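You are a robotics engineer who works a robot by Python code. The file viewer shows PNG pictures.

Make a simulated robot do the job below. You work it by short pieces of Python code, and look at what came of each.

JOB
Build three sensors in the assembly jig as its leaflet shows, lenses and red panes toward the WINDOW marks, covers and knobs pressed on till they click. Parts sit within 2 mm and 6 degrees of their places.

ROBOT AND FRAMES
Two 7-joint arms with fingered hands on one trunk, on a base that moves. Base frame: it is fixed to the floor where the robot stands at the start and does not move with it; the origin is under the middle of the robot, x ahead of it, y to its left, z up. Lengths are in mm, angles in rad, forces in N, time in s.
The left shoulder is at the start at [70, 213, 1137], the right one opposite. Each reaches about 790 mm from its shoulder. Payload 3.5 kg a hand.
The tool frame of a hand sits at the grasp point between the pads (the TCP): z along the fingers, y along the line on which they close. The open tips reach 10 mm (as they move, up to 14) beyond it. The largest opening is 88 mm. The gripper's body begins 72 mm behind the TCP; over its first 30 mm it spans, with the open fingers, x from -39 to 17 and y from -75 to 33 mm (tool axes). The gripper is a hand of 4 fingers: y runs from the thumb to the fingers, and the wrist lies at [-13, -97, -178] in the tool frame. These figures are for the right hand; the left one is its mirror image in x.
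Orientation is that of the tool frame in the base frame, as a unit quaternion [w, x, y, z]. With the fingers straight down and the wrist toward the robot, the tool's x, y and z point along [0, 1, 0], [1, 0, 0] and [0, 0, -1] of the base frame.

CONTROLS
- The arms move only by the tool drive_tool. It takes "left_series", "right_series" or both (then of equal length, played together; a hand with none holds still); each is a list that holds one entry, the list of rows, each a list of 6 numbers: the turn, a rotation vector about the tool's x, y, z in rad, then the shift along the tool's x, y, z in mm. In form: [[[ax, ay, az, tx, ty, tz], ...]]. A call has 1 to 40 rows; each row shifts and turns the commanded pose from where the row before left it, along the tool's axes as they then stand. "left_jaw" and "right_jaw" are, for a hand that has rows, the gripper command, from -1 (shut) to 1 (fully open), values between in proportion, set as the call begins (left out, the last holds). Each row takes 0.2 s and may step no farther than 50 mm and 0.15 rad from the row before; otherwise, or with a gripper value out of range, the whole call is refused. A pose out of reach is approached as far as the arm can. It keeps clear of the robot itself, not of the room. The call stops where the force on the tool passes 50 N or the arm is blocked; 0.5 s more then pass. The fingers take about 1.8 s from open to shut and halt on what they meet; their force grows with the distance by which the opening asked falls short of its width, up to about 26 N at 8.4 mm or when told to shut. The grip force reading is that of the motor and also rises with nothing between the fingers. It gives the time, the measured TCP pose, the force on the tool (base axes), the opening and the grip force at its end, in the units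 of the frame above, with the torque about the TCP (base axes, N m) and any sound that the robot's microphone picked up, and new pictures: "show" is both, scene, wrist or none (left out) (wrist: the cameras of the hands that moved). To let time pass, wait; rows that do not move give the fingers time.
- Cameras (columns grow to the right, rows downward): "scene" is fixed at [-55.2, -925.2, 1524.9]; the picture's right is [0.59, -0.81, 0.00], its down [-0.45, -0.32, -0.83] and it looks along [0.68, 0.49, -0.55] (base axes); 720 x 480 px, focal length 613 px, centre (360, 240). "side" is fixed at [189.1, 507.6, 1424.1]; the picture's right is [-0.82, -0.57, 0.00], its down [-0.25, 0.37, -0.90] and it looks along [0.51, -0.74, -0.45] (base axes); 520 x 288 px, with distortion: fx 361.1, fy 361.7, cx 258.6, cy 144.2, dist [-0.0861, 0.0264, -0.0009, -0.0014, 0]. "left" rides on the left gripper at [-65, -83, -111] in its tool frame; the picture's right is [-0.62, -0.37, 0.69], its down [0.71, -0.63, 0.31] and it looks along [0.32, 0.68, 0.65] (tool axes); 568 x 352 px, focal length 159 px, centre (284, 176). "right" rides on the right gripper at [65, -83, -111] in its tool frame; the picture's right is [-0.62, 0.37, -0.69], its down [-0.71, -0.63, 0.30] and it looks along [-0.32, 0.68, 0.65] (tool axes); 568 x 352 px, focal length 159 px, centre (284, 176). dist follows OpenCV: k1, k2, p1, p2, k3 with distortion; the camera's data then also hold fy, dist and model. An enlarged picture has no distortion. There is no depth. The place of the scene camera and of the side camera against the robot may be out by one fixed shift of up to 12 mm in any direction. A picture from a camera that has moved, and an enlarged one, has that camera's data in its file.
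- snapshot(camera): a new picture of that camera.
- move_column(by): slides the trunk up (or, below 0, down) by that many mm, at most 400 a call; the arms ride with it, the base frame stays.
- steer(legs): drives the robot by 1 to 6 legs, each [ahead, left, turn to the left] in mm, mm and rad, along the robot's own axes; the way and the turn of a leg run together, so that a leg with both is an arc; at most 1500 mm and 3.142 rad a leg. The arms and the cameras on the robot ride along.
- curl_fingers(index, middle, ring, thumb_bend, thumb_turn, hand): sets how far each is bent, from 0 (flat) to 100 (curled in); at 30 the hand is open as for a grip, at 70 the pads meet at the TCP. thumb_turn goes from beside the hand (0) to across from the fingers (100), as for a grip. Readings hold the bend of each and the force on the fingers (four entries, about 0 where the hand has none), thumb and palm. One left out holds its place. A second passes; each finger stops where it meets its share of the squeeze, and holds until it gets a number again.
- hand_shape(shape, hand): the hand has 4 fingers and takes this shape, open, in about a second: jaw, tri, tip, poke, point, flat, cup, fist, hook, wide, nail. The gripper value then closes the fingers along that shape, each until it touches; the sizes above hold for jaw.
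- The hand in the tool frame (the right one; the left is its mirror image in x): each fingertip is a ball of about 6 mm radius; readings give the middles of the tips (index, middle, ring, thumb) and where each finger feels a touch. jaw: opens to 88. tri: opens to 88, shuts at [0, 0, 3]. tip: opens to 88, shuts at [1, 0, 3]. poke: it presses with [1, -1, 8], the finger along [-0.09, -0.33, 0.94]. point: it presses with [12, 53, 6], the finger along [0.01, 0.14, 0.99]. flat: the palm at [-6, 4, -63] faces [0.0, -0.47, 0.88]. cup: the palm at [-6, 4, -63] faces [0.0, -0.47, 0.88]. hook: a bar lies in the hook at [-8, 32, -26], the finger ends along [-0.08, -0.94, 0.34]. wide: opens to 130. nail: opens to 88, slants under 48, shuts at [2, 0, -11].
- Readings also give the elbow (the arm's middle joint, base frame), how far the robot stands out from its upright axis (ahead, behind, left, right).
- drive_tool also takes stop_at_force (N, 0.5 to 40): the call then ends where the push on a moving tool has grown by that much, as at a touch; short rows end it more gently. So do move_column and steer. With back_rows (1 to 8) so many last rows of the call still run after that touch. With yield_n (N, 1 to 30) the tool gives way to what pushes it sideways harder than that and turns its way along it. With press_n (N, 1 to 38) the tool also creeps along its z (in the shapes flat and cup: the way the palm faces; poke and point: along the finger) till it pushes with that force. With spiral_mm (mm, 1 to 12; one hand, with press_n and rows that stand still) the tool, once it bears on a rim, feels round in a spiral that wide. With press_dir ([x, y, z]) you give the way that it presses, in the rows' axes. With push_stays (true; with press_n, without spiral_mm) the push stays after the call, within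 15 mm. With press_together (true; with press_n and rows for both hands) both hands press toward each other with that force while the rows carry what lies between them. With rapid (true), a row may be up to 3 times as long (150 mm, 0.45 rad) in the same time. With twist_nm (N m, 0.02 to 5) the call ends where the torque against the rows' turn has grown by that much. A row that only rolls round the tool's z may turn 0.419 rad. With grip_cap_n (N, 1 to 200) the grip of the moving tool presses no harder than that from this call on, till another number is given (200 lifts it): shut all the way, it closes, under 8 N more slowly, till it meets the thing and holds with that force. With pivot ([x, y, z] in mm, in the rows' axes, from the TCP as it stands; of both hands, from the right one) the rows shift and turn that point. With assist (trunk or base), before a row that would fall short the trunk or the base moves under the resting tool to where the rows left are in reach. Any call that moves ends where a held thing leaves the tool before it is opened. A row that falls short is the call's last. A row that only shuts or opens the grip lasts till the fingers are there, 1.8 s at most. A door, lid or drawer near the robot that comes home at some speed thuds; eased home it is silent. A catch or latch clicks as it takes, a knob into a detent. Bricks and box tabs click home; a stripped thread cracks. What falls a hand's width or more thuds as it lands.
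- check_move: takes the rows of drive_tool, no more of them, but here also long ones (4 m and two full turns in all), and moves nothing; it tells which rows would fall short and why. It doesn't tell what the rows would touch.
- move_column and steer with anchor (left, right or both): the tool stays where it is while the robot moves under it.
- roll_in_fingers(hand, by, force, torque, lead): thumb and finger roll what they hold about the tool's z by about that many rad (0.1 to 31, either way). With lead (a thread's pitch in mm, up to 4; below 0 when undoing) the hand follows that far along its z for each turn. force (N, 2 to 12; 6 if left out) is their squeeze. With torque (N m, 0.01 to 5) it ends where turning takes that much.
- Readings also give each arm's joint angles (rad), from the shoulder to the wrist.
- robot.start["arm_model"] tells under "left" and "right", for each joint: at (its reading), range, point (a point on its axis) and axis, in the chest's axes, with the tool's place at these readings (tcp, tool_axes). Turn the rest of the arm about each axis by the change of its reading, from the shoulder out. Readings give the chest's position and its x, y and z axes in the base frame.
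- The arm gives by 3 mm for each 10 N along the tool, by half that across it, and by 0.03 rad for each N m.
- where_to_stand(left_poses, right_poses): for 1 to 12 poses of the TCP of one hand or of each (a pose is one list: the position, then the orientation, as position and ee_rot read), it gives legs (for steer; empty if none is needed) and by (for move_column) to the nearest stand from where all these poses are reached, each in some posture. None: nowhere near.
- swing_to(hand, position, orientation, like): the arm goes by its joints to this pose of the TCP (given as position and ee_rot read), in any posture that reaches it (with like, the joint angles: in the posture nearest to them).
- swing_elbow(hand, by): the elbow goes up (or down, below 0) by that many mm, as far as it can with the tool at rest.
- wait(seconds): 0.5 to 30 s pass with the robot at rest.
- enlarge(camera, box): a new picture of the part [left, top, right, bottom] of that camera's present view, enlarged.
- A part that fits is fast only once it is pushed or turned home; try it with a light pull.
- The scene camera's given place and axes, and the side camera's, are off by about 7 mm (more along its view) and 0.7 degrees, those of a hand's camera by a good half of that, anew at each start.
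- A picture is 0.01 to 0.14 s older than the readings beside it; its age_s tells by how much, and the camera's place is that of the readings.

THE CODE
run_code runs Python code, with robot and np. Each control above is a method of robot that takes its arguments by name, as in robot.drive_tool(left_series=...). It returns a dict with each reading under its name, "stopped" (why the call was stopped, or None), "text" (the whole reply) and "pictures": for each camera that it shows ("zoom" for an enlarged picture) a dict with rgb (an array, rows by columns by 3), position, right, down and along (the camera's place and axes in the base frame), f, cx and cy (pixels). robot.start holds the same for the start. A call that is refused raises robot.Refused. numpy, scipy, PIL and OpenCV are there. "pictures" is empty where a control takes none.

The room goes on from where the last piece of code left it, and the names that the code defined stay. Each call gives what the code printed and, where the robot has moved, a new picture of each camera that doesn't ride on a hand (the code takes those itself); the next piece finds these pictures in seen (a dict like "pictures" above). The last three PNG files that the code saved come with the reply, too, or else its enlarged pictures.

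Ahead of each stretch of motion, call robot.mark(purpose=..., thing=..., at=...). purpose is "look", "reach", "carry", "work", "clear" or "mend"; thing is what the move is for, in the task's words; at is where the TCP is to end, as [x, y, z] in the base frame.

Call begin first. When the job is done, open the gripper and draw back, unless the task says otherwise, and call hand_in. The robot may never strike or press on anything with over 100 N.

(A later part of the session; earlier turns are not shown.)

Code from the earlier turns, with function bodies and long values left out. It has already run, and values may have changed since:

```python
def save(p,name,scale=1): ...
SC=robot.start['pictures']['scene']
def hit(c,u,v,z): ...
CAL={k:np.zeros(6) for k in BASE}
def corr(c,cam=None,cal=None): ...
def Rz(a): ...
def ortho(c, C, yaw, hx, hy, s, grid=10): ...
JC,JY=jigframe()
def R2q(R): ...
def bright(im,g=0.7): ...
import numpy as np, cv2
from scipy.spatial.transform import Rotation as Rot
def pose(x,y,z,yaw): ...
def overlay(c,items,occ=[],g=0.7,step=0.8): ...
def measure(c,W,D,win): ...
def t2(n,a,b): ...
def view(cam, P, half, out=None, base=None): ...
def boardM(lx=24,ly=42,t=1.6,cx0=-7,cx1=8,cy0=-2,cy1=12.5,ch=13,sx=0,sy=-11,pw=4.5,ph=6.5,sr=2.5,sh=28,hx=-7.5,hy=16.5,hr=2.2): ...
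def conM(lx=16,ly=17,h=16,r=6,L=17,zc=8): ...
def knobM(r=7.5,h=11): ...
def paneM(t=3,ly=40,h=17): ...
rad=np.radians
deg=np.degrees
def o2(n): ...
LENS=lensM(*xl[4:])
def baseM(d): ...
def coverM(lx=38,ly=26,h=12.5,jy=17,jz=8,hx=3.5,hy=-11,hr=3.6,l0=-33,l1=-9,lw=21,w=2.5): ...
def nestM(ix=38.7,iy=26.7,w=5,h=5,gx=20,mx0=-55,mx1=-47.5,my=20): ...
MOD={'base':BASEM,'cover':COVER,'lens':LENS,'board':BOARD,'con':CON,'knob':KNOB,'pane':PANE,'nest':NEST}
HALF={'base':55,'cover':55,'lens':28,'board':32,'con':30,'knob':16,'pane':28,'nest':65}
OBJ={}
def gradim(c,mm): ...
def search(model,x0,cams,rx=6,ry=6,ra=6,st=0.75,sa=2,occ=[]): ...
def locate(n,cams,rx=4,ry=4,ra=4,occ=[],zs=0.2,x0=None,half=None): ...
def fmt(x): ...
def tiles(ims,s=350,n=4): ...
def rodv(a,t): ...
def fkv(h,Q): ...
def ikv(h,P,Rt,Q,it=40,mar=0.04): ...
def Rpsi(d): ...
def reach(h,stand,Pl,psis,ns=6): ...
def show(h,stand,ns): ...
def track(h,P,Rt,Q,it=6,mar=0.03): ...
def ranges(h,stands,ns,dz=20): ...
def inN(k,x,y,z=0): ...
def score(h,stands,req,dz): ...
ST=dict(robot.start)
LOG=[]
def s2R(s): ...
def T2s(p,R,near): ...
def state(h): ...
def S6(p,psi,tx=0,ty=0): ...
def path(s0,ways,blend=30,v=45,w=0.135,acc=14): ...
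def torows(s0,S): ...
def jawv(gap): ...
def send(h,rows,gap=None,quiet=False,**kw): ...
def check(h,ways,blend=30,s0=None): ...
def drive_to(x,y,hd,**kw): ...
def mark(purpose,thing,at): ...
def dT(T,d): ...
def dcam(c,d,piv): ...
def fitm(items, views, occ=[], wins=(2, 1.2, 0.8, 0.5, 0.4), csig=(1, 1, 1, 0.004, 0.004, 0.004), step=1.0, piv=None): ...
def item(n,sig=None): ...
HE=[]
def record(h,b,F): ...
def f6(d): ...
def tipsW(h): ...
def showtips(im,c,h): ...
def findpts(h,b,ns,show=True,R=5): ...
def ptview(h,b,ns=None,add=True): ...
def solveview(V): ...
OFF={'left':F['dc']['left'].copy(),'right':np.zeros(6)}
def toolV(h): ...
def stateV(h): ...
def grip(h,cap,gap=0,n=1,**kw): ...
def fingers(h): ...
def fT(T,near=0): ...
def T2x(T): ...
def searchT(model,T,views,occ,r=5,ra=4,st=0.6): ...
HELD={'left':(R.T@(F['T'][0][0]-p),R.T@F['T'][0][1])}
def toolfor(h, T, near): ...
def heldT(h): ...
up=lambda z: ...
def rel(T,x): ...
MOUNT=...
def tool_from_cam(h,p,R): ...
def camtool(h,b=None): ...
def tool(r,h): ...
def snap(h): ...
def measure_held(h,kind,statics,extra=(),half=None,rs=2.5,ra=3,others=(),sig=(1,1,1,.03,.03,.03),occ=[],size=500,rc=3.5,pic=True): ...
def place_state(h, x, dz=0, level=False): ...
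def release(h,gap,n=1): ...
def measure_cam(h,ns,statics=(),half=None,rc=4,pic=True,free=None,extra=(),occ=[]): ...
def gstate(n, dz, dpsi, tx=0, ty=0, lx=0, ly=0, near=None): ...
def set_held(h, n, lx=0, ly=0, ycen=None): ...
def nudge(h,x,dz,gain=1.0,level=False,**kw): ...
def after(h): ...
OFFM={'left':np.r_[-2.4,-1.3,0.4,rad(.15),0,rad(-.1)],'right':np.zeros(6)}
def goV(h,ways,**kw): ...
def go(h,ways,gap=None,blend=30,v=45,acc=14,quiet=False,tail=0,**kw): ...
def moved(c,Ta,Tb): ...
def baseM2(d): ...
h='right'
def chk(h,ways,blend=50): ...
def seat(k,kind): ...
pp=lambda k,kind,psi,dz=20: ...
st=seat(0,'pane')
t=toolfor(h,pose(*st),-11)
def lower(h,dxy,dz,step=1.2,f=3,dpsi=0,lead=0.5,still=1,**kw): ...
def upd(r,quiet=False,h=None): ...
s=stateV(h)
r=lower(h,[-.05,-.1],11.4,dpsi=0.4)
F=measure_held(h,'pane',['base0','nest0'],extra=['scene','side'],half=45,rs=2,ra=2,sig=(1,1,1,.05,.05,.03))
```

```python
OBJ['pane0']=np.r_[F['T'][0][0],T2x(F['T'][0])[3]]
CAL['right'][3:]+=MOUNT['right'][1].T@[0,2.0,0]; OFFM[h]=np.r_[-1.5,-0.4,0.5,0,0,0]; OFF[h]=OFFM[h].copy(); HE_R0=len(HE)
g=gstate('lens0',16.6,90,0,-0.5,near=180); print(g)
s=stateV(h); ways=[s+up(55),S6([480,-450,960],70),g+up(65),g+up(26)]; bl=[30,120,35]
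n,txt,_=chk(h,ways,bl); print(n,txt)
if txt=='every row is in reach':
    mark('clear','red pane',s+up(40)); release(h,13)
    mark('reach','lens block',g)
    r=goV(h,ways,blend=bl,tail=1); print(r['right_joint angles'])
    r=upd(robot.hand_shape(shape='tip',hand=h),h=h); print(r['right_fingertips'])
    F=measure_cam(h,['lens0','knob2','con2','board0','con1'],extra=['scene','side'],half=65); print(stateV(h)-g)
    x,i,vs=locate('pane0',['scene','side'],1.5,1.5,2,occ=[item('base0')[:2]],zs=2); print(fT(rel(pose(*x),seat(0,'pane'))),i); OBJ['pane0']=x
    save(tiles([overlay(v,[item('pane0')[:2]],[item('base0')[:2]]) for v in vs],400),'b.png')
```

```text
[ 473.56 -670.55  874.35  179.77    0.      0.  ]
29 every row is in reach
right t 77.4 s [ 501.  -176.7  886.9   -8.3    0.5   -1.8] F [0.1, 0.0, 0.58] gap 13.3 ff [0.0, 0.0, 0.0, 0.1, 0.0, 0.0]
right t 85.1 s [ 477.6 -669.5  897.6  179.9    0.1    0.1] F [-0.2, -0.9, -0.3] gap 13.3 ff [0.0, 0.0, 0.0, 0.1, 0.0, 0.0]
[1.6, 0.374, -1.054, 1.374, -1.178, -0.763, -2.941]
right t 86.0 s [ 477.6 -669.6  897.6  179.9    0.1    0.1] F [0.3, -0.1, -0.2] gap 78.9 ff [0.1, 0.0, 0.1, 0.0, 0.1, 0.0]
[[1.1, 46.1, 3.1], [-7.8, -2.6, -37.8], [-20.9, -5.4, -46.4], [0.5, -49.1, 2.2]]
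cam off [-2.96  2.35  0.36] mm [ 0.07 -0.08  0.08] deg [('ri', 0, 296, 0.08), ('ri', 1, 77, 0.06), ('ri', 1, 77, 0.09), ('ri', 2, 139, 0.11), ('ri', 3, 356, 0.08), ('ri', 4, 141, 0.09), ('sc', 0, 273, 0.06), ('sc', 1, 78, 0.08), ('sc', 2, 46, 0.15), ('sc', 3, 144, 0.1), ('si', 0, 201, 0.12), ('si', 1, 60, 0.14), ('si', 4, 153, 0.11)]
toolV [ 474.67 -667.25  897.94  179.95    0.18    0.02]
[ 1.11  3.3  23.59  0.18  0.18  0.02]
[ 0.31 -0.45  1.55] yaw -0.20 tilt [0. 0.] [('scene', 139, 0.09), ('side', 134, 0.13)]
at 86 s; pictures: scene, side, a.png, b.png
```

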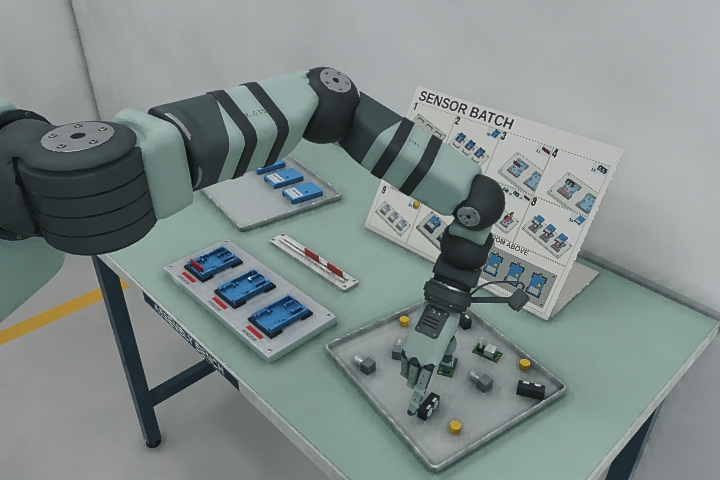

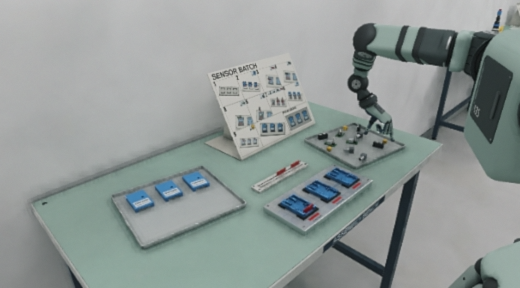

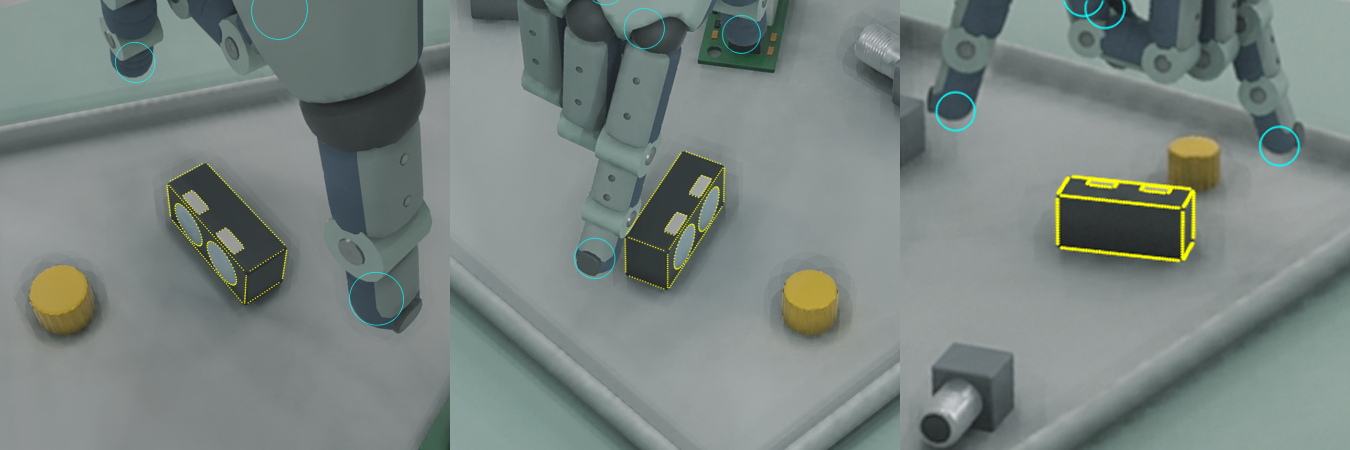

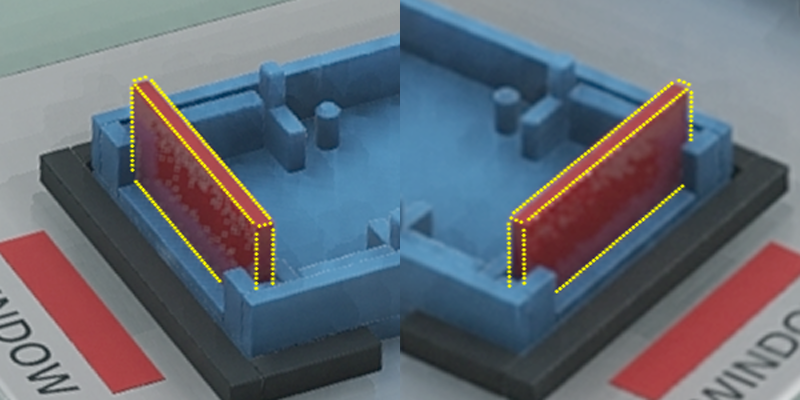

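```python
def shift_mount(h,dl):
    CAL[h][3:]+=MOUNT[h][1].T@np.array(dl,float); OFF[h][:3]-=tool(ST,h)[1]@np.array(dl,float)
shift_mount(h,[-0.9,0.6,0]); OFFM[h]=np.r_[-2.2,0.9,0.5,0,0,0]
g=gstate('lens0',16.6,90,0.7,-1,near=180)
r=goV(h,[g+up(12),g],gap=48,acc=5,v=8,blend=5,tail=2); print(stateV(h)-g,r['right_fingertips'])
F=measure_cam(h,['lens0','knob2','con2','board0'],extra=['scene','side'],half=40); print(stateV(h)-g)
```

```text
right t 87.8 s [ 475.1 -670.8  873.8  179.9    0.     0. ] F [-0.1, -0.3, -0.2] gap 48.1 ff [0.1, 0.1, 0.0, 0.0, 0.0, 0.0]
[-0.13 -0.05 -0.06  0.14  0.04  0.03] [[-0.2, 29.3, 3.8], [-8.1, -3.1, -39.9], [-21.0, -5.9, -46.2], [-0.7, -30.4, 3.1]]
cam off [-1.42  1.53  0.11] mm [0.1  0.08 0.04] deg [('ri', 0, 270, 0.09), ('ri', 1, 77, 0.11), ('ri', 2, 137, 0.08), ('ri', 3, 296, 0.08), ('sc', 0, 249, 0.06), ('si', 0, 188, 0.09)]
toolV [ 473.71 -669.27  873.9   179.95    0.14    0.11]
[ 0.65  0.58 -0.45  0.19  0.14  0.11]
at 88 s; pictures: scene, side, a.png
```

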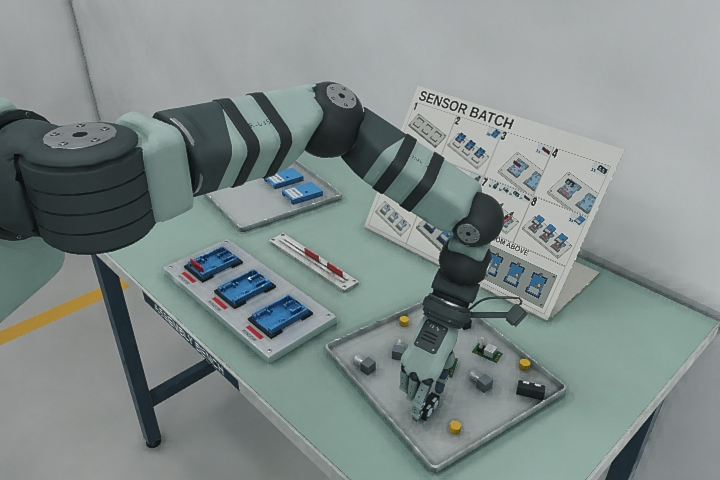

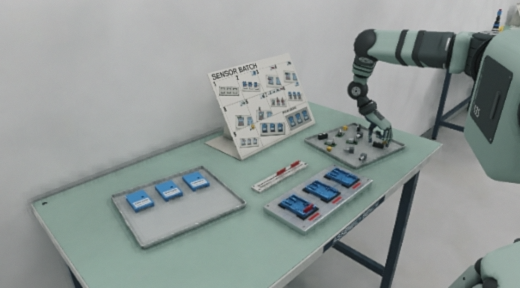

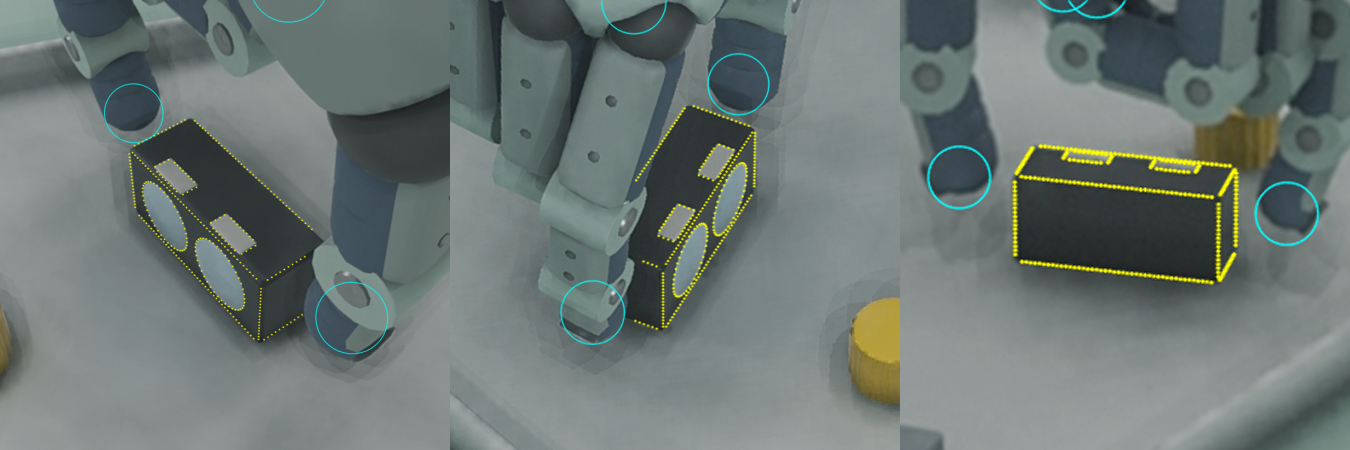

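```python
Tv=toolV(h); r=grip(h,9); OFF[h][:3]=Tv[0]-tool(ST,h)[0]; set_held(h,'lens0')
FLOOR=3.6
def seat(k,kind):
    o=OBJ['base%d'%k]; lx={'pane':-33.1,'lens':-20.8,'board':2.2,'con':26.55,'cover':0}[kind]; z=FLOOR if kind!='cover' else 12.3
    return np.r_[o[:3]+Rz(o[3])@[lx,0,z],o[3]]
st=seat(0,'lens'); t=toolfor(h,pose(*st),80); mark('carry','lens block',t); s=stateV(h)
ways=[s+up(70),t+up(55),t+up(20)]; bl=[35,25]
n,txt,_=chk(h,ways,bl); print(n,txt)
if txt=='every row is in reach':
    r=goV(h,ways,blend=bl,acc=12,tail=3); print(stateV(h)-t,r['right_fingertips'])
    F=measure_held(h,'lens',['base0','nest0','pane0'],extra=['scene','side'],half=48,ra=6,sig=(1.5,1.5,1.5,.08,.08,.08)); print('rel',fT(rel(F['T'][0],st)))
```

```text
right t 89.3 s [ 475.1 -670.8  873.8  179.9    0.     0. ] F [-0.01, -0.06, 0.01] gap 32.9 ff [8.2, 0.1, 0.0, 0.0, 7.9, 0.0]
tips [[0.9, 21.2, 2.2], [-6.7, -3.1, -44.1], [-21.0, -6.4, -50.2], [0.7, -24.6, 1.9]]
predicted in hand [ 1.33 -1.7  16.15]
18 every row is in reach
STOPPED: stopped in row 14 (right hand): the held thing left the tool; the commanded pose is now the measured one
right t 92.5 s [ 504.2 -317.6  946.   107.9   -0.1   -0.3] F [-0.4, -0.2, 0.2] gap 12.6 ff [0.0, 0.0, 0.0, 0.0, 0.1, 0.1]
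[  -8.81 -138.29   56.89   28.3    -0.22   -0.09] [[1.7, 11.8, 3.0], [-7.2, -3.0, -39.9], [-20.7, -6.6, -47.3], [0.6, -13.7, 3.0]]
cam off [-2.47  0.14  0.26] mm [ 0.18 -0.17  0.02] deg [('ri', 0, 96, 0.11), ('ri', 1, 148, 0.12), ('ri', 2, 288, 0.1), ('ri', 3, 94, 0.14), ('sc', 0, 90, 0.13), ('sc', 1, 271, 0.09), ('sc', 2, 72, 0.04), ('si', 0, 55, 0.12)]
toolV [ 501.67 -316.34  945.77  107.86   -0.21   -0.29] in hand [-1.23  0.96 16.94] change [-2.56  2.66  0.79] [-1.81 -1.07  4.05] sd [0.11 0.23 0.12]
rel [  18.39 -134.16   55.33] yaw 24.23 tilt [-0.39 -1.78]
at 93 s; pictures: scene, side, a.png
```

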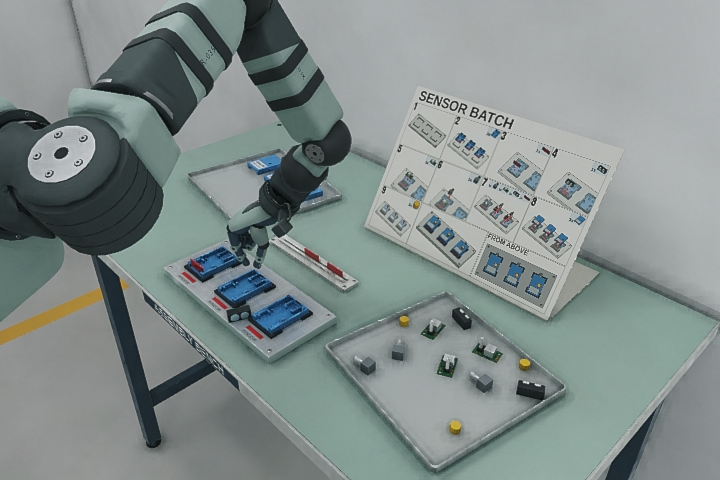

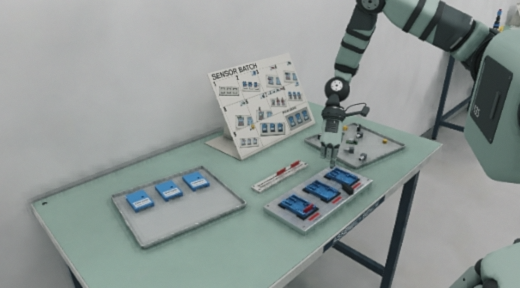

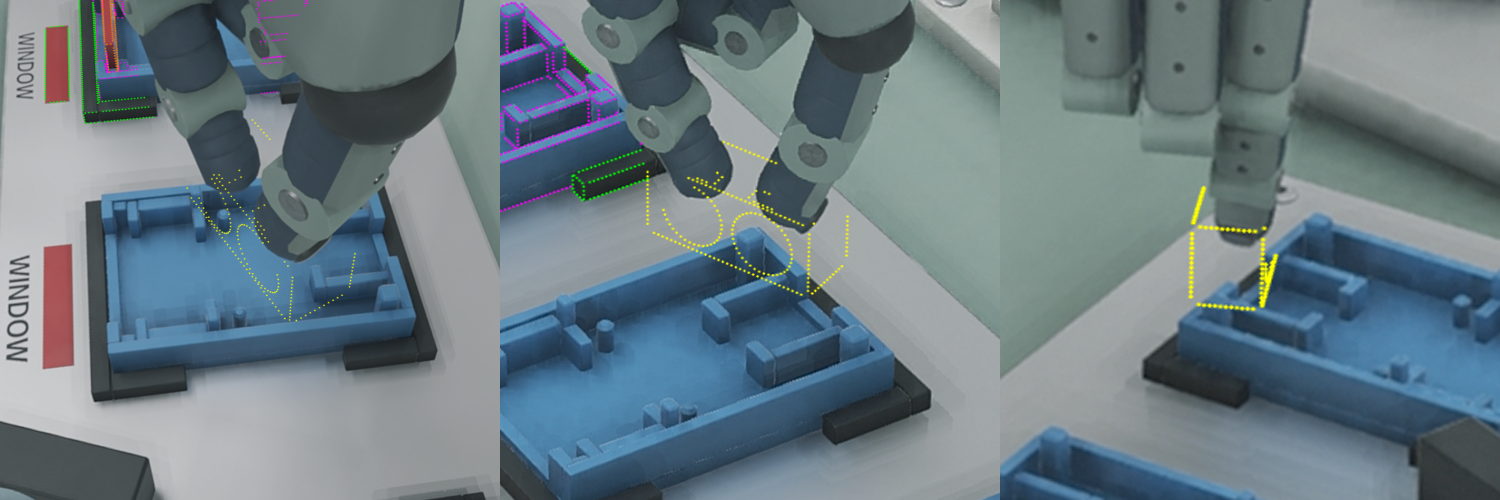

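```python
HE.pop()
for l in LOG[-3:]: print(l['time_s'],l.get('right_touch'),l['right_fingertips'],l['right_bend'],l['right_grip_force'])
print(LOG[-1]['text'][:400])
P=hit(corr(SC,'scene'),238,314,878); print(P)
vs=[view(c,P,50,600) for c in ['scene','side','right']]
save(tiles([bright(v['rgb']) for v in vs],600,3),'a.png')
for k in range(3):
    n='base%d'%k; x,i,_=locate(n,['scene','side'],1.5,1.5,1,occ=[item('nest%d'%k)[:2]],zs=.5); print(n,fT(rel(pose(*x),OBJ['nest%d'%k])),i)
```

```text
87.8 None [[-0.2, 29.3, 3.8], [-8.1, -3.1, -39.9], [-21.0, -5.9, -46.2], [-0.7, -30.4, 3.1]] [48.0, 93.0, 95.0, 48.0, 100.0] 0.0
89.3 [[0.4, 18.1, 2.8], None, None, [0.2, -20.3, 3.0]] [[0.9, 21.2, 2.2], [-6.7, -3.1, -44.1], [-21.0, -6.4, -50.2], [0.7, -24.6, 1.9]] [55.0, 97.0, 98.0, 55.0, 100.0] 9.3
92.5 None [[1.7, 11.8, 3.0], [-7.2, -3.0, -39.9], [-20.7, -6.6, -47.3], [0.6, -13.7, 3.0]] [64.0, 93.0, 95.0, 64.0, 100.0] 0.0
time_s: 92.5
left_position: [133.6, 287.4, 1200.0]
left_ee_rot: [0.003, 0.499, 0.867, 0.0]
left_wrist_force: [-0.5, -0.3, -0.2]
left_ft_torque: [0.04, 0.01, 0.02]
left_finger_gap: 64.1
left_grip_force: 0.1
left_shape: tri
left_bend: [40.0, 40.0, 95.0, 42.0, 99.0]
left_finger forces: [0.0, 0.0, 0.0, 0.0, 0.0, 0.0]
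left_fingertips: [[-7.5, 39.4, 2.7], [7.2, 38.2, 2.8], [20.7, -6.2, -46.2], [0.5, -38
[ 450.86 -325.91  878.  ]
base0 [0.59 0.45 0.33] yaw 0.04 tilt [0. 0.] [('scene', 995, 0.06), ('side', 956, 0.1)]
base1 [0.12 0.24 0.27] yaw 0.01 tilt [0. 0.] [('scene', 1023, 0.07), ('side', 931, 0.1)]
base2 [ 0.42 -0.27  0.24] yaw -0.14 tilt [0. 0.] [('scene', 1039, 0.07), ('side', 904, 0.08)]
at 93 s; pictures: a.png
```

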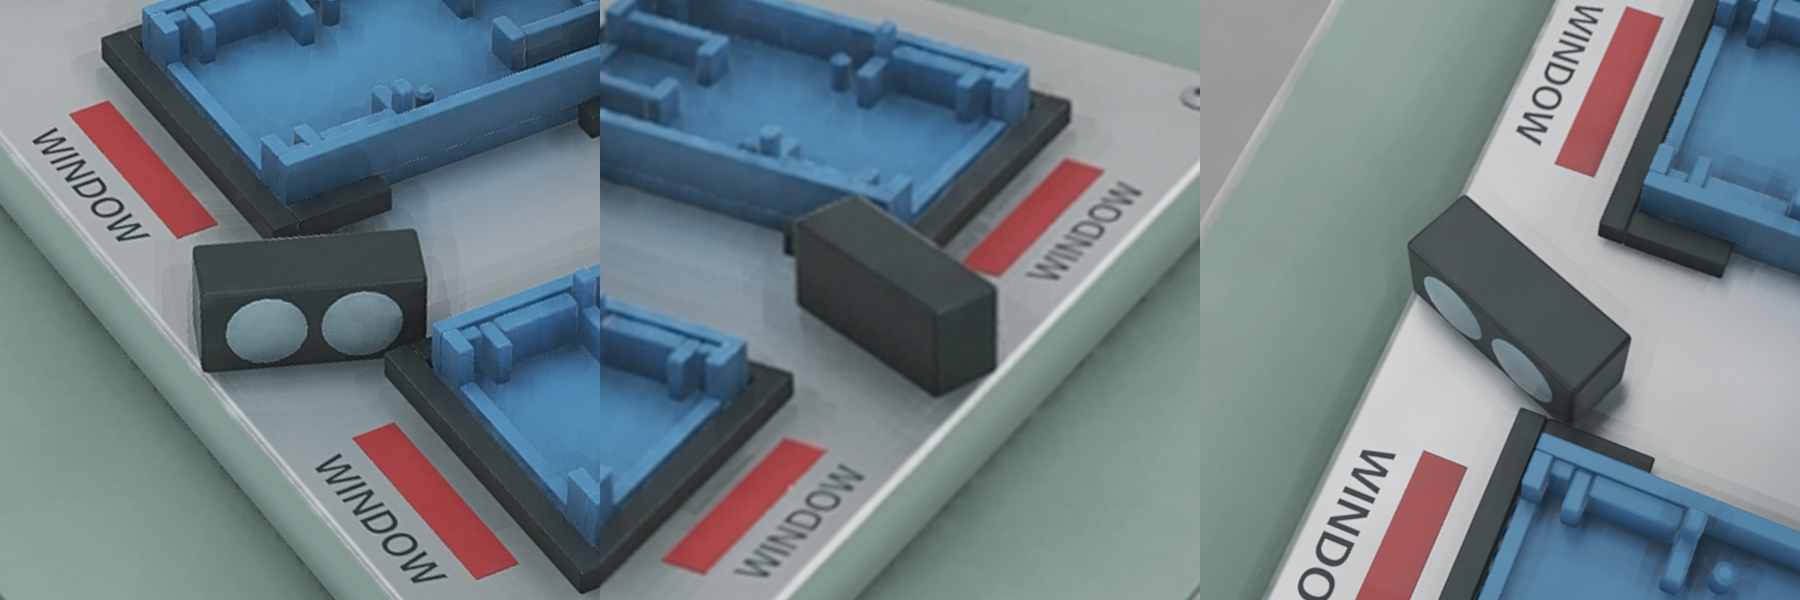

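```python
for k in range(3):
    n='base%d'%k; x,i,_=locate(n,['scene','side'],1.5,1.5,1,occ=[item('nest%d'%k)[:2]],zs=.5); OBJ[n]=x
MOD['lenz']=[m for m in LENS if m[0]!='poly']; HALF['lenz']=30
occ=[item(n)[:2] for n in ['base1','base2','nest1','nest2']]
x,i,vv=locate('lenz0',vs[:2],8,8,14,occ=occ,zs=1,x0=np.r_[451,-326,870,rad(58)]); OBJ['lenz0']=x; print(fmt(x),i,fT(rel(pose(*x),OBJ['nest2'])))
ims=[overlay(v,[item('lenz0')[:2]],occ) for v in vs[:2]]; ims.append(ortho(dcam(vs[2],OFF[h],tool(ST,h)[0]),np.r_[x[:2],878],JY,50,50,6))
save(tiles(ims,500,3),'a.png')
def tilted(P,psi,a,tz=3,ty=-1,tx=.6):
    # pinch point at P, hand leaning by a degrees about its pinch axis (a>0: toward its camera side)
    R=Rpsi(psi)@Rot.from_euler('y',-a,degrees=True).as_matrix(); return T2s(np.array(P)-R@[tx,ty,tz],R,psi)
P0=x[:3]+[0,0,9]; psi0=deg(x[3])-90
print('camera height at a=40',(s2R(tilted(P0,psi0,40))@[65,-83,-111])[2])
for ps in (psi0,psi0+180):
  for a in (-38,38):
    g=tilted(P0,ps,a); print(round(ps),a,chk(h,[g+up(60),g],30)[:2])
```

```text
[ 451.85 -327.08  869.85] 56.7 [('scene', 252, 0.11), ('side', 176, 0.13)] [-49.69  45.13   0.24] yaw 67.40 tilt [0. 0.]
camera height at a=40 43.24973855671306
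-33 -38 (23, 'right hand would fall short: row 15, 16, 18, 20 (row 15: joint 4, 5 at its end (1 is at the shoulder); short by 3.0 mm and 0.07 rad; another posture of the arm reaches the last pose; with assist the robot looks for a place from which the rows are in reach)')
-33 38 (23, 'every row is in reach')
147 -38 (11, 'every row is in reach')
147 38 (11, 'every row is in reach')
at 93 s; pictures: scene, side, a.png
```

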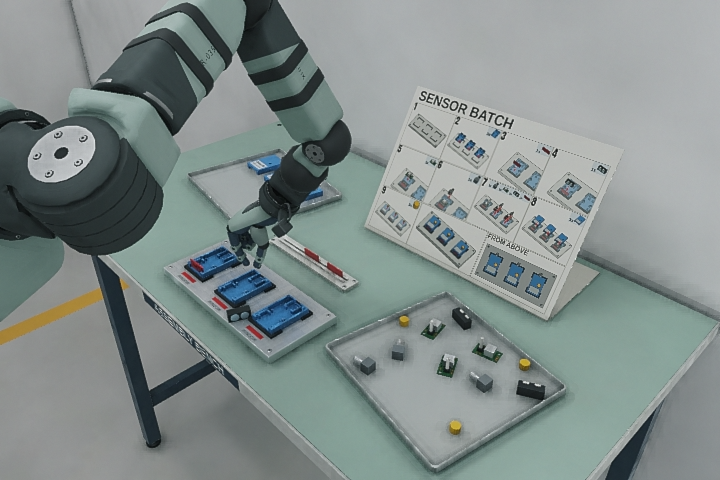

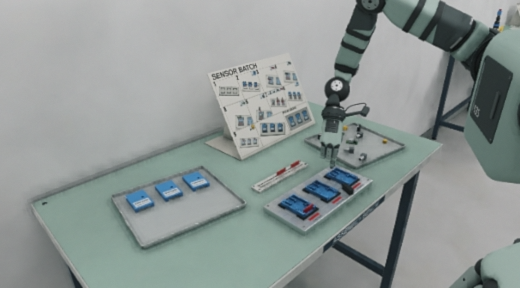

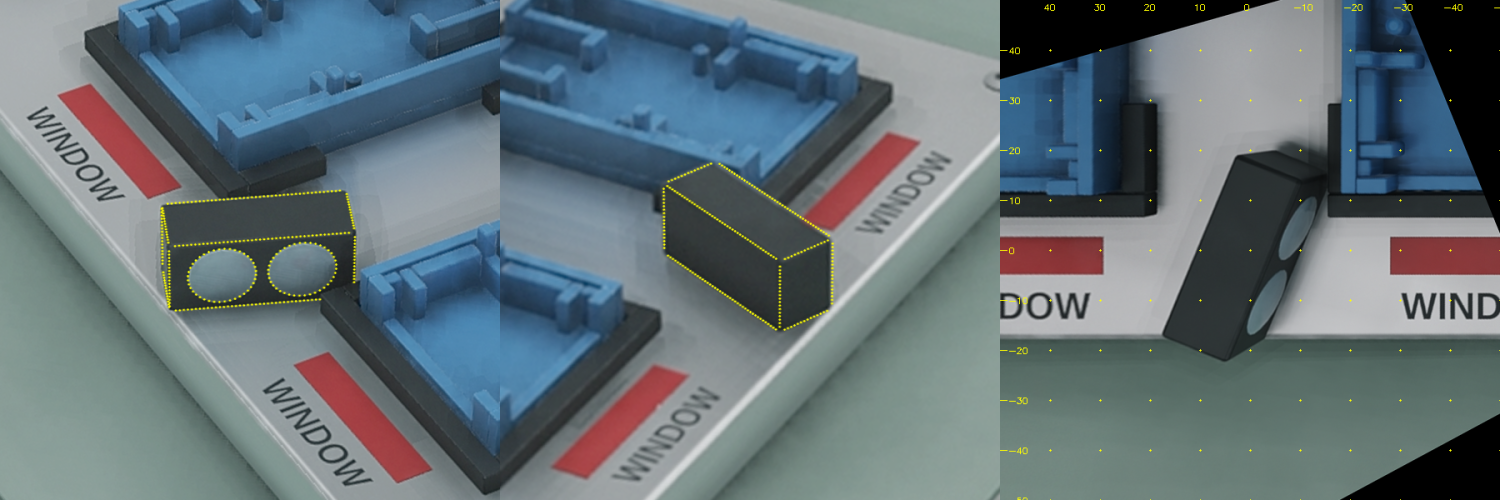

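```python
gl=tilted(P0,psi0,40,ty=0); PF=np.array([560,-10,855+8.])
seq=[gl+up(50),gl,gl+up(50),tilted(PF+[0,0,60],50,0),tilted(PF+[0,0,20],50,-40),tilted(PF,50,-40),tilted(PF,50,0),tilted(PF,50,40),tilted(PF+[0,0,10],50,0),tilted(PF,50,-40)]
print(chk(h,seq,0)[:2])
ways=[S6([470,-325,950],40,gl[4]*.4,gl[5]*.4),gl+up(45),gl+up(22)]
n,txt,_=chk(h,ways,[60,20]); print(n,txt)
if txt=='every row is in reach':
    OFF[h]=OFFM[h].copy(); mark('mend','lens block',gl)
    r=goV(h,ways,gap=45,blend=[60,20],tail=3); print(r['right_fingertips'],r['right_joint angles'])
    F=measure_cam(h,['lenz0','base2','base1'],statics=['nest1','nest2'],extra=['scene','side'],half=55); print(stateV(h)-gl)
```

```text
(40, 'every row is in reach')
22 every row is in reach
right t 99.1 s [ 454.3 -328.8  902.5  -33.2  -33.4   22. ] F [0.0, 0.4, -0.2] gap 44.0 ff [0.0, 0.0, 0.0, 0.0, 0.0, 0.0]
[[-0.7, 27.4, 4.1], [-7.2, -3.0, -39.9], [-20.7, -6.6, -47.3], [0.0, -29.1, 1.6]] [1.801, -0.372, 0.475, 1.7, 1.26, -0.443, 0.866]
cam off [-3.29  0.8   1.67] mm [ 0.01  0.08 -0.05] deg [('ri', 0, 180, 0.17), ('ri', 1, 572, 0.09), ('ri', 2, 235, 0.07), ('ri', 3, 208, 0.09), ('ri', 4, 177, 0.07), ('ri', 0, 156, 0.17), ('ri', 1, 738, 0.1), ('ri', 2, 310, 0.08), ('ri', 3, 48, 0.1), ('ri', 4, 275, 0.08), ('ri', 0, 52, 0.15), ('ri', 1, 557, 0.09), ('ri', 2, 1013, 0.09), ('ri', 3, 430, 0.09), ('ri', 4, 117, 0.13), ('sc', 0, 252, 0.11), ('sc', 1, 349, 0.08), ('sc', 2, 498, 0.09), ('sc', 3, 227, 0.09), ('sc', 4, 296, 0.06), ('si', 0, 149, 0.14), ('si', 1, 379, 0.09), ('si', 2, 197, 0.12), ('si', 3, 262, 0.13), ('si', 4, 126, 0.08)]
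toolV [ 451.02 -328.05  904.17  -33.23  -33.35   22.12]
[-1.64 -2.19 22.63  0.06  0.08  0.17]
at 99 s; pictures: scene, side, a.png
```

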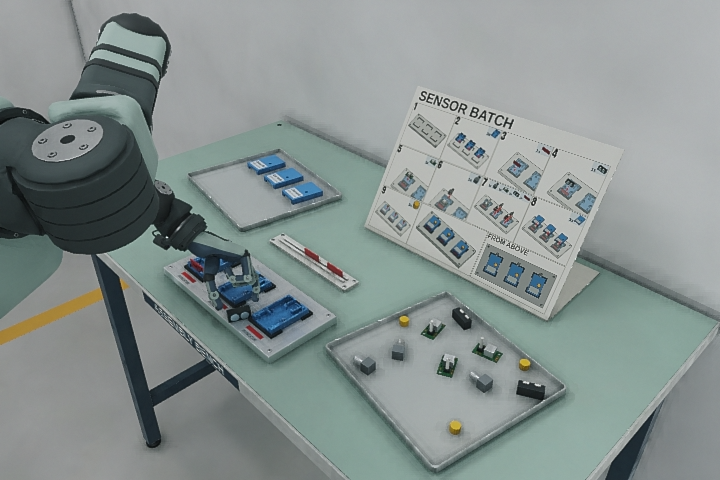

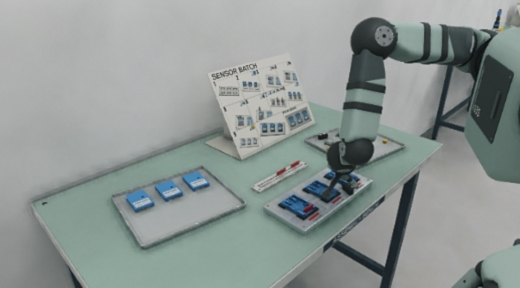

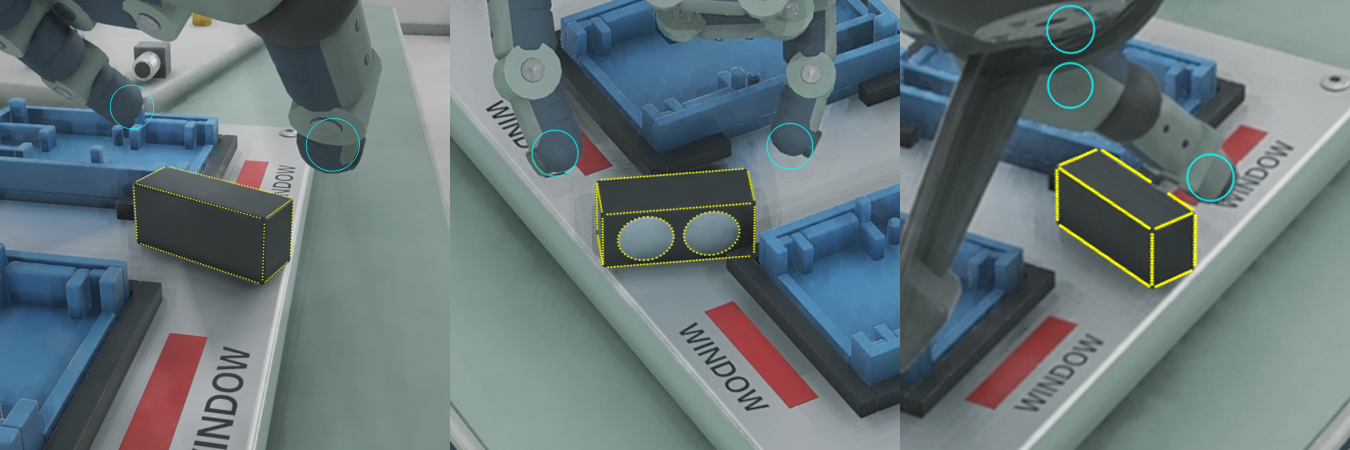

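```python
gl=tilted(OBJ['lenz0'][:3]+[0,0,8.6],psi0,40,ty=-0.3,tx=0.3,tz=2.5)
r=goV(h,[gl+up(14),gl],acc=4,v=4,blend=4,tail=1,stop_at_force=3); print(stateV(h)-gl)
if not r['stopped']:
    F=measure_cam(h,['lenz0','base2'],statics=['nest1','nest2','base1'],half=45,pic=False); print(stateV(h)-gl)
    Tv=toolV(h); r=grip(h,5); OFF[h][:3]=Tv[0]-tool(ST,h)[0]; set_held(h,'lenz0'); print(r.get('right_touch'))
    r=goV(h,[stateV(h)+up(9)],acc=4,tail=2); print(r['right_fingertips'],r.get('right_touch'))
    F=measure_held(h,'lenz',['base2','nest2','base1','nest1'],extra=['scene'],half=45,ra=4,sig=(1.5,1.5,1.5,.08,.08,.08))
```

```text
STOPPED: stopped in row 9 (right hand): the force on the tool changed by as much as was asked; the commanded pose now l
right t 101.4 s [ 456.6 -327.   879.8  -33.3  -33.6   21.8] F [0.2, -1.0, 0.1] gap 44.0 ff [0.2, 0.0, 0.0, 0.1, 0.0, 0.0]
[ 1.54 -0.   -0.31  0.01 -0.14 -0.15]
at 101 s; pictures: scene, side
```

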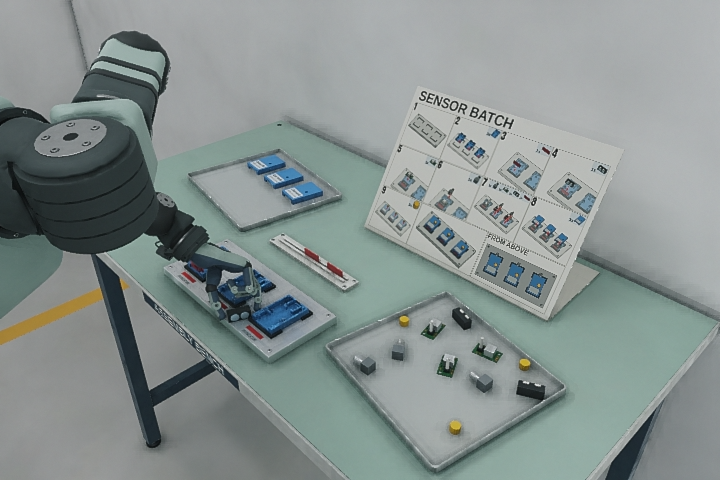

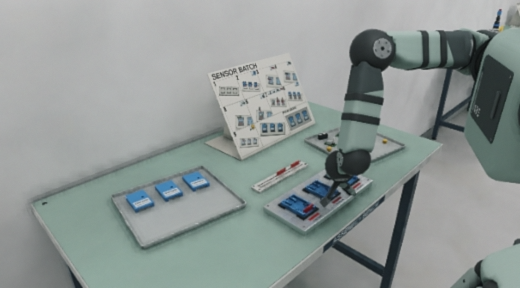

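```python
print(ST.get('right_touch'),ST['right_fingertips'])
F=measure_cam(h,['lenz0','base2'],statics=['nest1','nest2','base1'],half=45,extra=['scene'],free=['lenz0']); print(stateV(h)-gl)
p,R=toolV(h); T=pose(*OBJ['lenz0']); print('tips in block frame',(np.array(ST['right_fingertips'])@R.T+p-T[0])@T[1])
```

```text
[[0.4, 18.1, 2.8], None, None, [0.2, -20.3, 3.0]] [[-0.7, 27.4, 4.1], [-7.2, -3.0, -39.9], [-20.7, -6.6, -47.3], [0.0, -29.1, 1.6]]
lenz0 moved [-0.07  0.23 -0.11] 0.94
cam off [-3.53 -0.51  1.6 ] mm [-0.11  0.14 -0.06] deg [('ri', 0, 138, 0.1), ('ri', 1, 259, 0.11), ('ri', 2, 199, 0.08), ('ri', 3, 59, 0.03), ('ri', 4, 162, 0.09), ('ri', 0, 133, 0.1), ('ri', 1, 432, 0.1), ('ri', 2, 115, 0.08), ('ri', 3, 150, 0.13), ('ri', 4, 351, 0.1), ('sc', 0, 250, 0.11), ('sc', 1, 222, 0.08), ('sc', 2, 210, 0.1), ('sc', 3, 257, 0.06), ('sc', 4, 222, 0.13)]
toolV [ 453.06 -327.51  881.35  -33.32  -33.67   21.98]
[ 0.21 -1.41  0.79 -0.03 -0.23  0.02]
tips in block frame [[ -3.49 -28.79   8.98]
 [ 20.44   1.31  46.72]
 [ 14.97   5.03  61.08]
 [ -0.42  27.67  10.32]]
at 101 s; pictures: a.png
```

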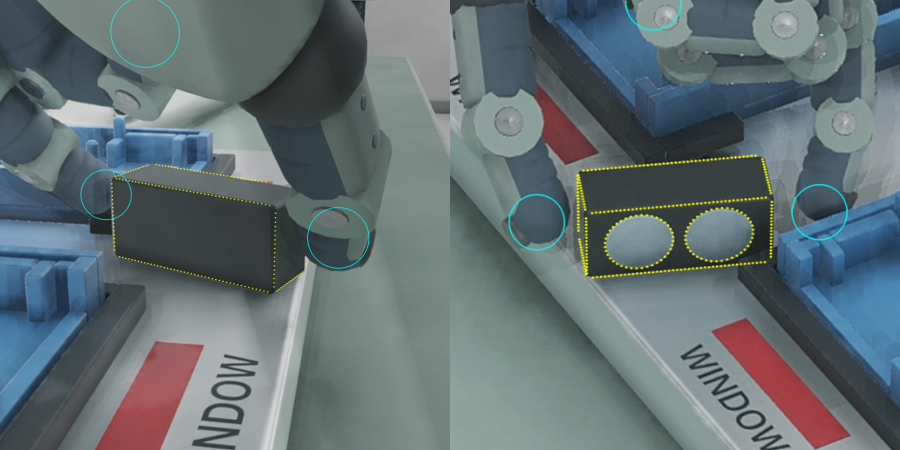

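```python
d=np.r_[Rz(OBJ['lenz0'][3])@[1.9,0,-0.3],0,0,0]; Tv=toolV(h); Tv=(Tv[0]+d[:3],Tv[1])
r=goV(h,[stateV(h)+d],acc=3)
r=grip(h,5); OFF[h][:3]=Tv[0]-tool(ST,h)[0]; set_held(h,'lenz0'); print(r.get('right_touch'))
r=goV(h,[stateV(h)+up(9)],acc=4,tail=2); print(r['right_fingertips'],r.get('right_touch'))
F=measure_held(h,'lenz',['base2','nest2','base1','nest1'],extra=['scene'],half=45,ra=4,sig=(1.5,1.5,1.5,.08,.08,.08))
def tips_in_part(h):
    t,Rh=HELD[h]; a=(np.array(ST[h+'_fingertips'])-t)@Rh; print('tips in part: index',a[0],'thumb',a[3],'bend',ST[h+'_bend'])
tips_in_part(h)
```

```text
right t 102.0 s [ 457.3 -324.5  879.4  -33.5  -33.4   21.9] F [0.6, -0.2, 0.8] gap 43.9 ff [0.0, 0.1, 0.0, 0.0, 0.0, 0.1]
right t 103.3 s [ 457.3 -324.5  879.6  -33.5  -33.5   21.9] F [0.04, -0.11, 0.22] gap 31.2 ff [5.1, 0.0, 0.1, 0.0, 5.0, 0.0]
tips [[-0.8, 22.8, 3.7], [-6.8, -3.2, -43.9], [-20.9, -5.3, -49.8], [0.0, -24.7, 3.1]]
predicted in hand [ 5.68 -0.95  9.98]
[[-0.3, 18.7, 4.5], None, None, [-0.1, -19.1, 2.5]]
right t 104.4 s [ 457.7 -324.4  890.1  -33.3  -33.7   21.9] F [-0.2, -0.5, 0.3] gap 31.4 ff [4.9, 0.0, 0.1, 0.0, 5.1, 0.1]
[[-0.8, 22.8, 3.7], [-6.6, -2.0, -47.9], [-20.8, -3.9, -53.7], [0.0, -24.7, 3.1]] [[-0.2, 19.2, 4.3], None, None, [0.0, -18.7, 3.2]]
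cam off [-4.34 -2.14 -0.28] mm [ 0.04  0.12 -0.06] deg [('ri', 0, 128, 0.08), ('ri', 1, 166, 0.06), ('ri', 3, 171, 0.07), ('ri', 4, 179, 0.1), ('sc', 0, 248, 0.11), ('sc', 1, 215, 0.07), ('sc', 2, 230, 0.05), ('sc', 3, 282, 0.11), ('sc', 4, 91, 0.11)]
toolV [ 453.36 -326.53  889.86  -33.32  -33.62   22.03] in hand [ 6.73 -0.24  8.92] change [ 1.05  0.71 -1.06] [0.45 1.48 0.11] sd [0.08 0.08 0.05]
tips in part: index [ -2.46 -22.94   9.07] thumb [-0.89 24.54  8.64] bend [54.0, 100.0, 100.0, 55.0, 100.0]
at 104 s; pictures: scene, side, a.png
```

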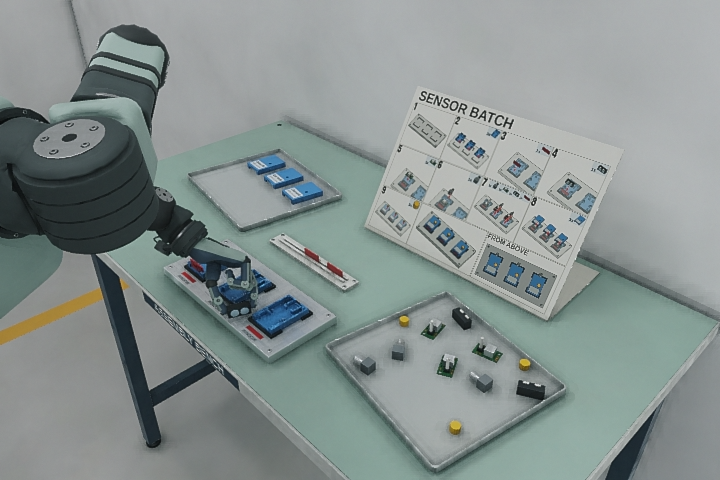

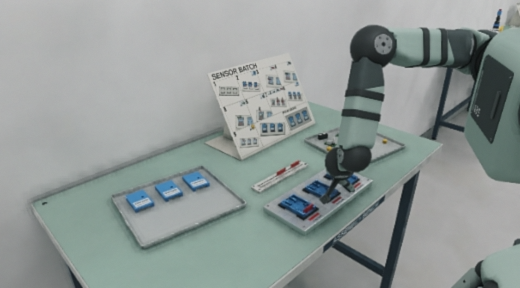

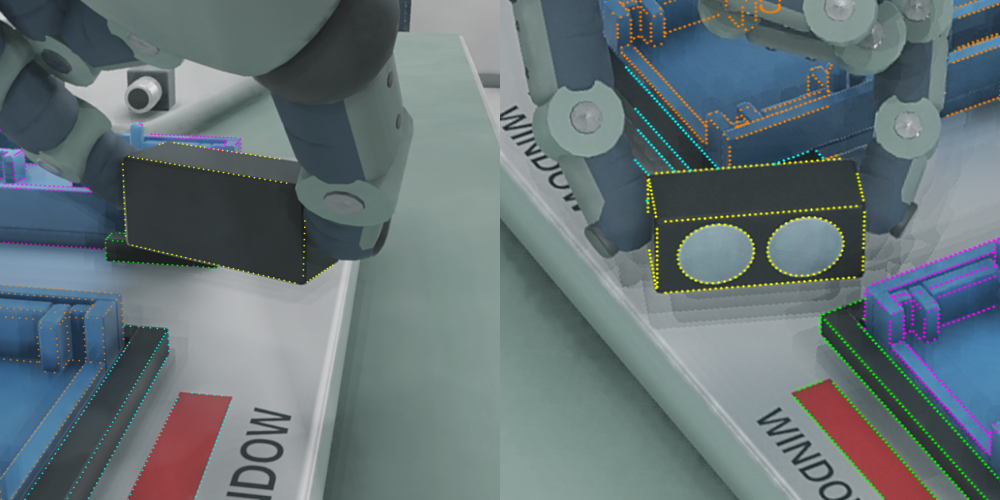

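```python
r=upd(robot.wait(seconds=2.0),h=h); print(r['right_fingertips'])
F=measure_held(h,'lenz',['base2','nest2','base1','nest1'],extra=['scene'],half=45,ra=2,sig=(1.5,1.5,1.5,.08,.08,.08),pic=False); tips_in_part(h)
```

```text
right t 106.4 s [ 457.7 -324.3  890.1  -33.3  -33.7   21.9] F [0.06, -0.08, 0.08] gap 31.4 ff [5.0, 0.0, 0.1, 0.0, 5.0, 0.1]
[[-0.8, 22.8, 3.7], [-6.6, -2.0, -47.9], [-20.8, -3.9, -53.7], [0.0, -24.7, 3.1]]
cam off [-4.3  -2.39 -0.35] mm [ 0.03  0.14 -0.07] deg [('ri', 0, 133, 0.06), ('ri', 1, 158, 0.06), ('ri', 3, 162, 0.06), ('ri', 4, 174, 0.12), ('sc', 0, 230, 0.11), ('sc', 1, 230, 0.08), ('sc', 2, 245, 0.06), ('sc', 3, 248, 0.12), ('sc', 4, 68, 0.13)]
toolV [ 453.39 -326.69  889.72  -33.32  -33.65   22.06] in hand [ 6.87 -0.3   8.78] change [ 0.13 -0.07 -0.15] [0.37 0.33 0.31] sd [0.07 0.08 0.05]
tips in part: index [ -2.41 -23.02   9.09] thumb [-1.25 24.48  8.6 ] bend [54.0, 100.0, 100.0, 55.0, 100.0]
at 106 s; pictures: scene, side, a.png
```

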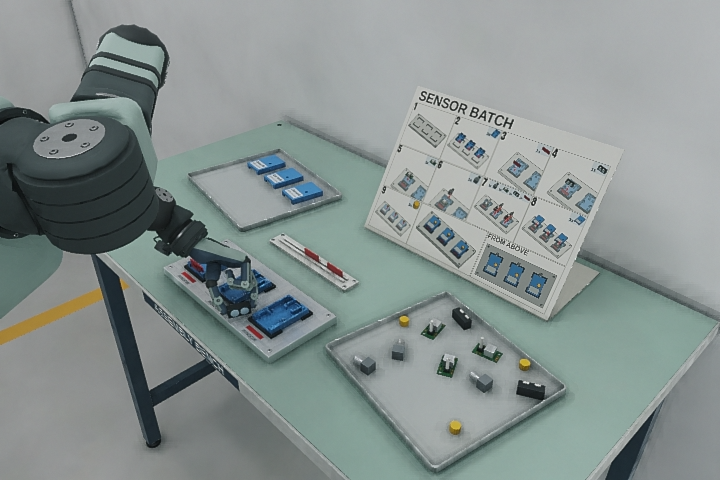

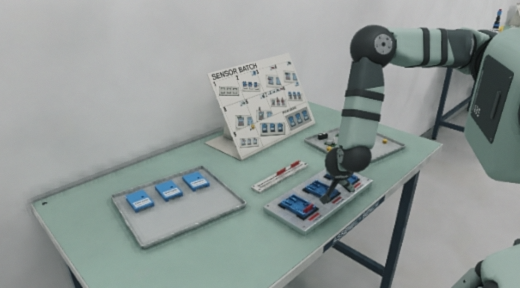

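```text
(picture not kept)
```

```python
PF=np.array([560,-10,855+7.]); mark('mend','lens block',PF)
e=tilted(PF+[0,0,13],50,-39); s=stateV(h)
ways=[s+up(55),tilted([490,-160,945],15,5),tilted(PF+[0,0,55],50,-39),e]; bl=[30,80,25]
n,txt,_=chk(h,ways,bl); print(n,txt)
if txt=='every row is in reach':
    r=goV(h,ways,blend=bl,v=35,acc=9,tail=3); print(r['right_fingertips'],r['right_joint angles'])
    b=snap(h); T=heldT(h); vs=[view(c,T[0],45,base=b if c==h else None) for c in (h,'scene','side')]
    v2=[view(c,T[0]+[20,-20,25],90,500) for c in ('scene','side')]
    save(tiles([overlay(dcam(vs[0],OFF[h],tool(ST,h)[0]),[(MOD['lenz'],T)])]+[bright(v['rgb']) for v in v2],500,3),'a.png')
```

```text
20 every row is in reach
right t 111.3 s [564.8  -8.3 874.8  50.   25.2  29.4] F [0.8, 0.8, -0.1] gap 31.4 ff [4.9, 0.0, 0.0, 0.1, 4.8, 0.1]
[[-0.8, 22.8, 3.7], [-6.6, -2.0, -47.9], [-20.8, -3.9, -53.7], [0.0, -24.7, 3.1]] [1.431, 0.059, 0.648, 0.944, -0.272, -0.284, -0.408]
at 111 s; pictures: scene, side, a.png
```

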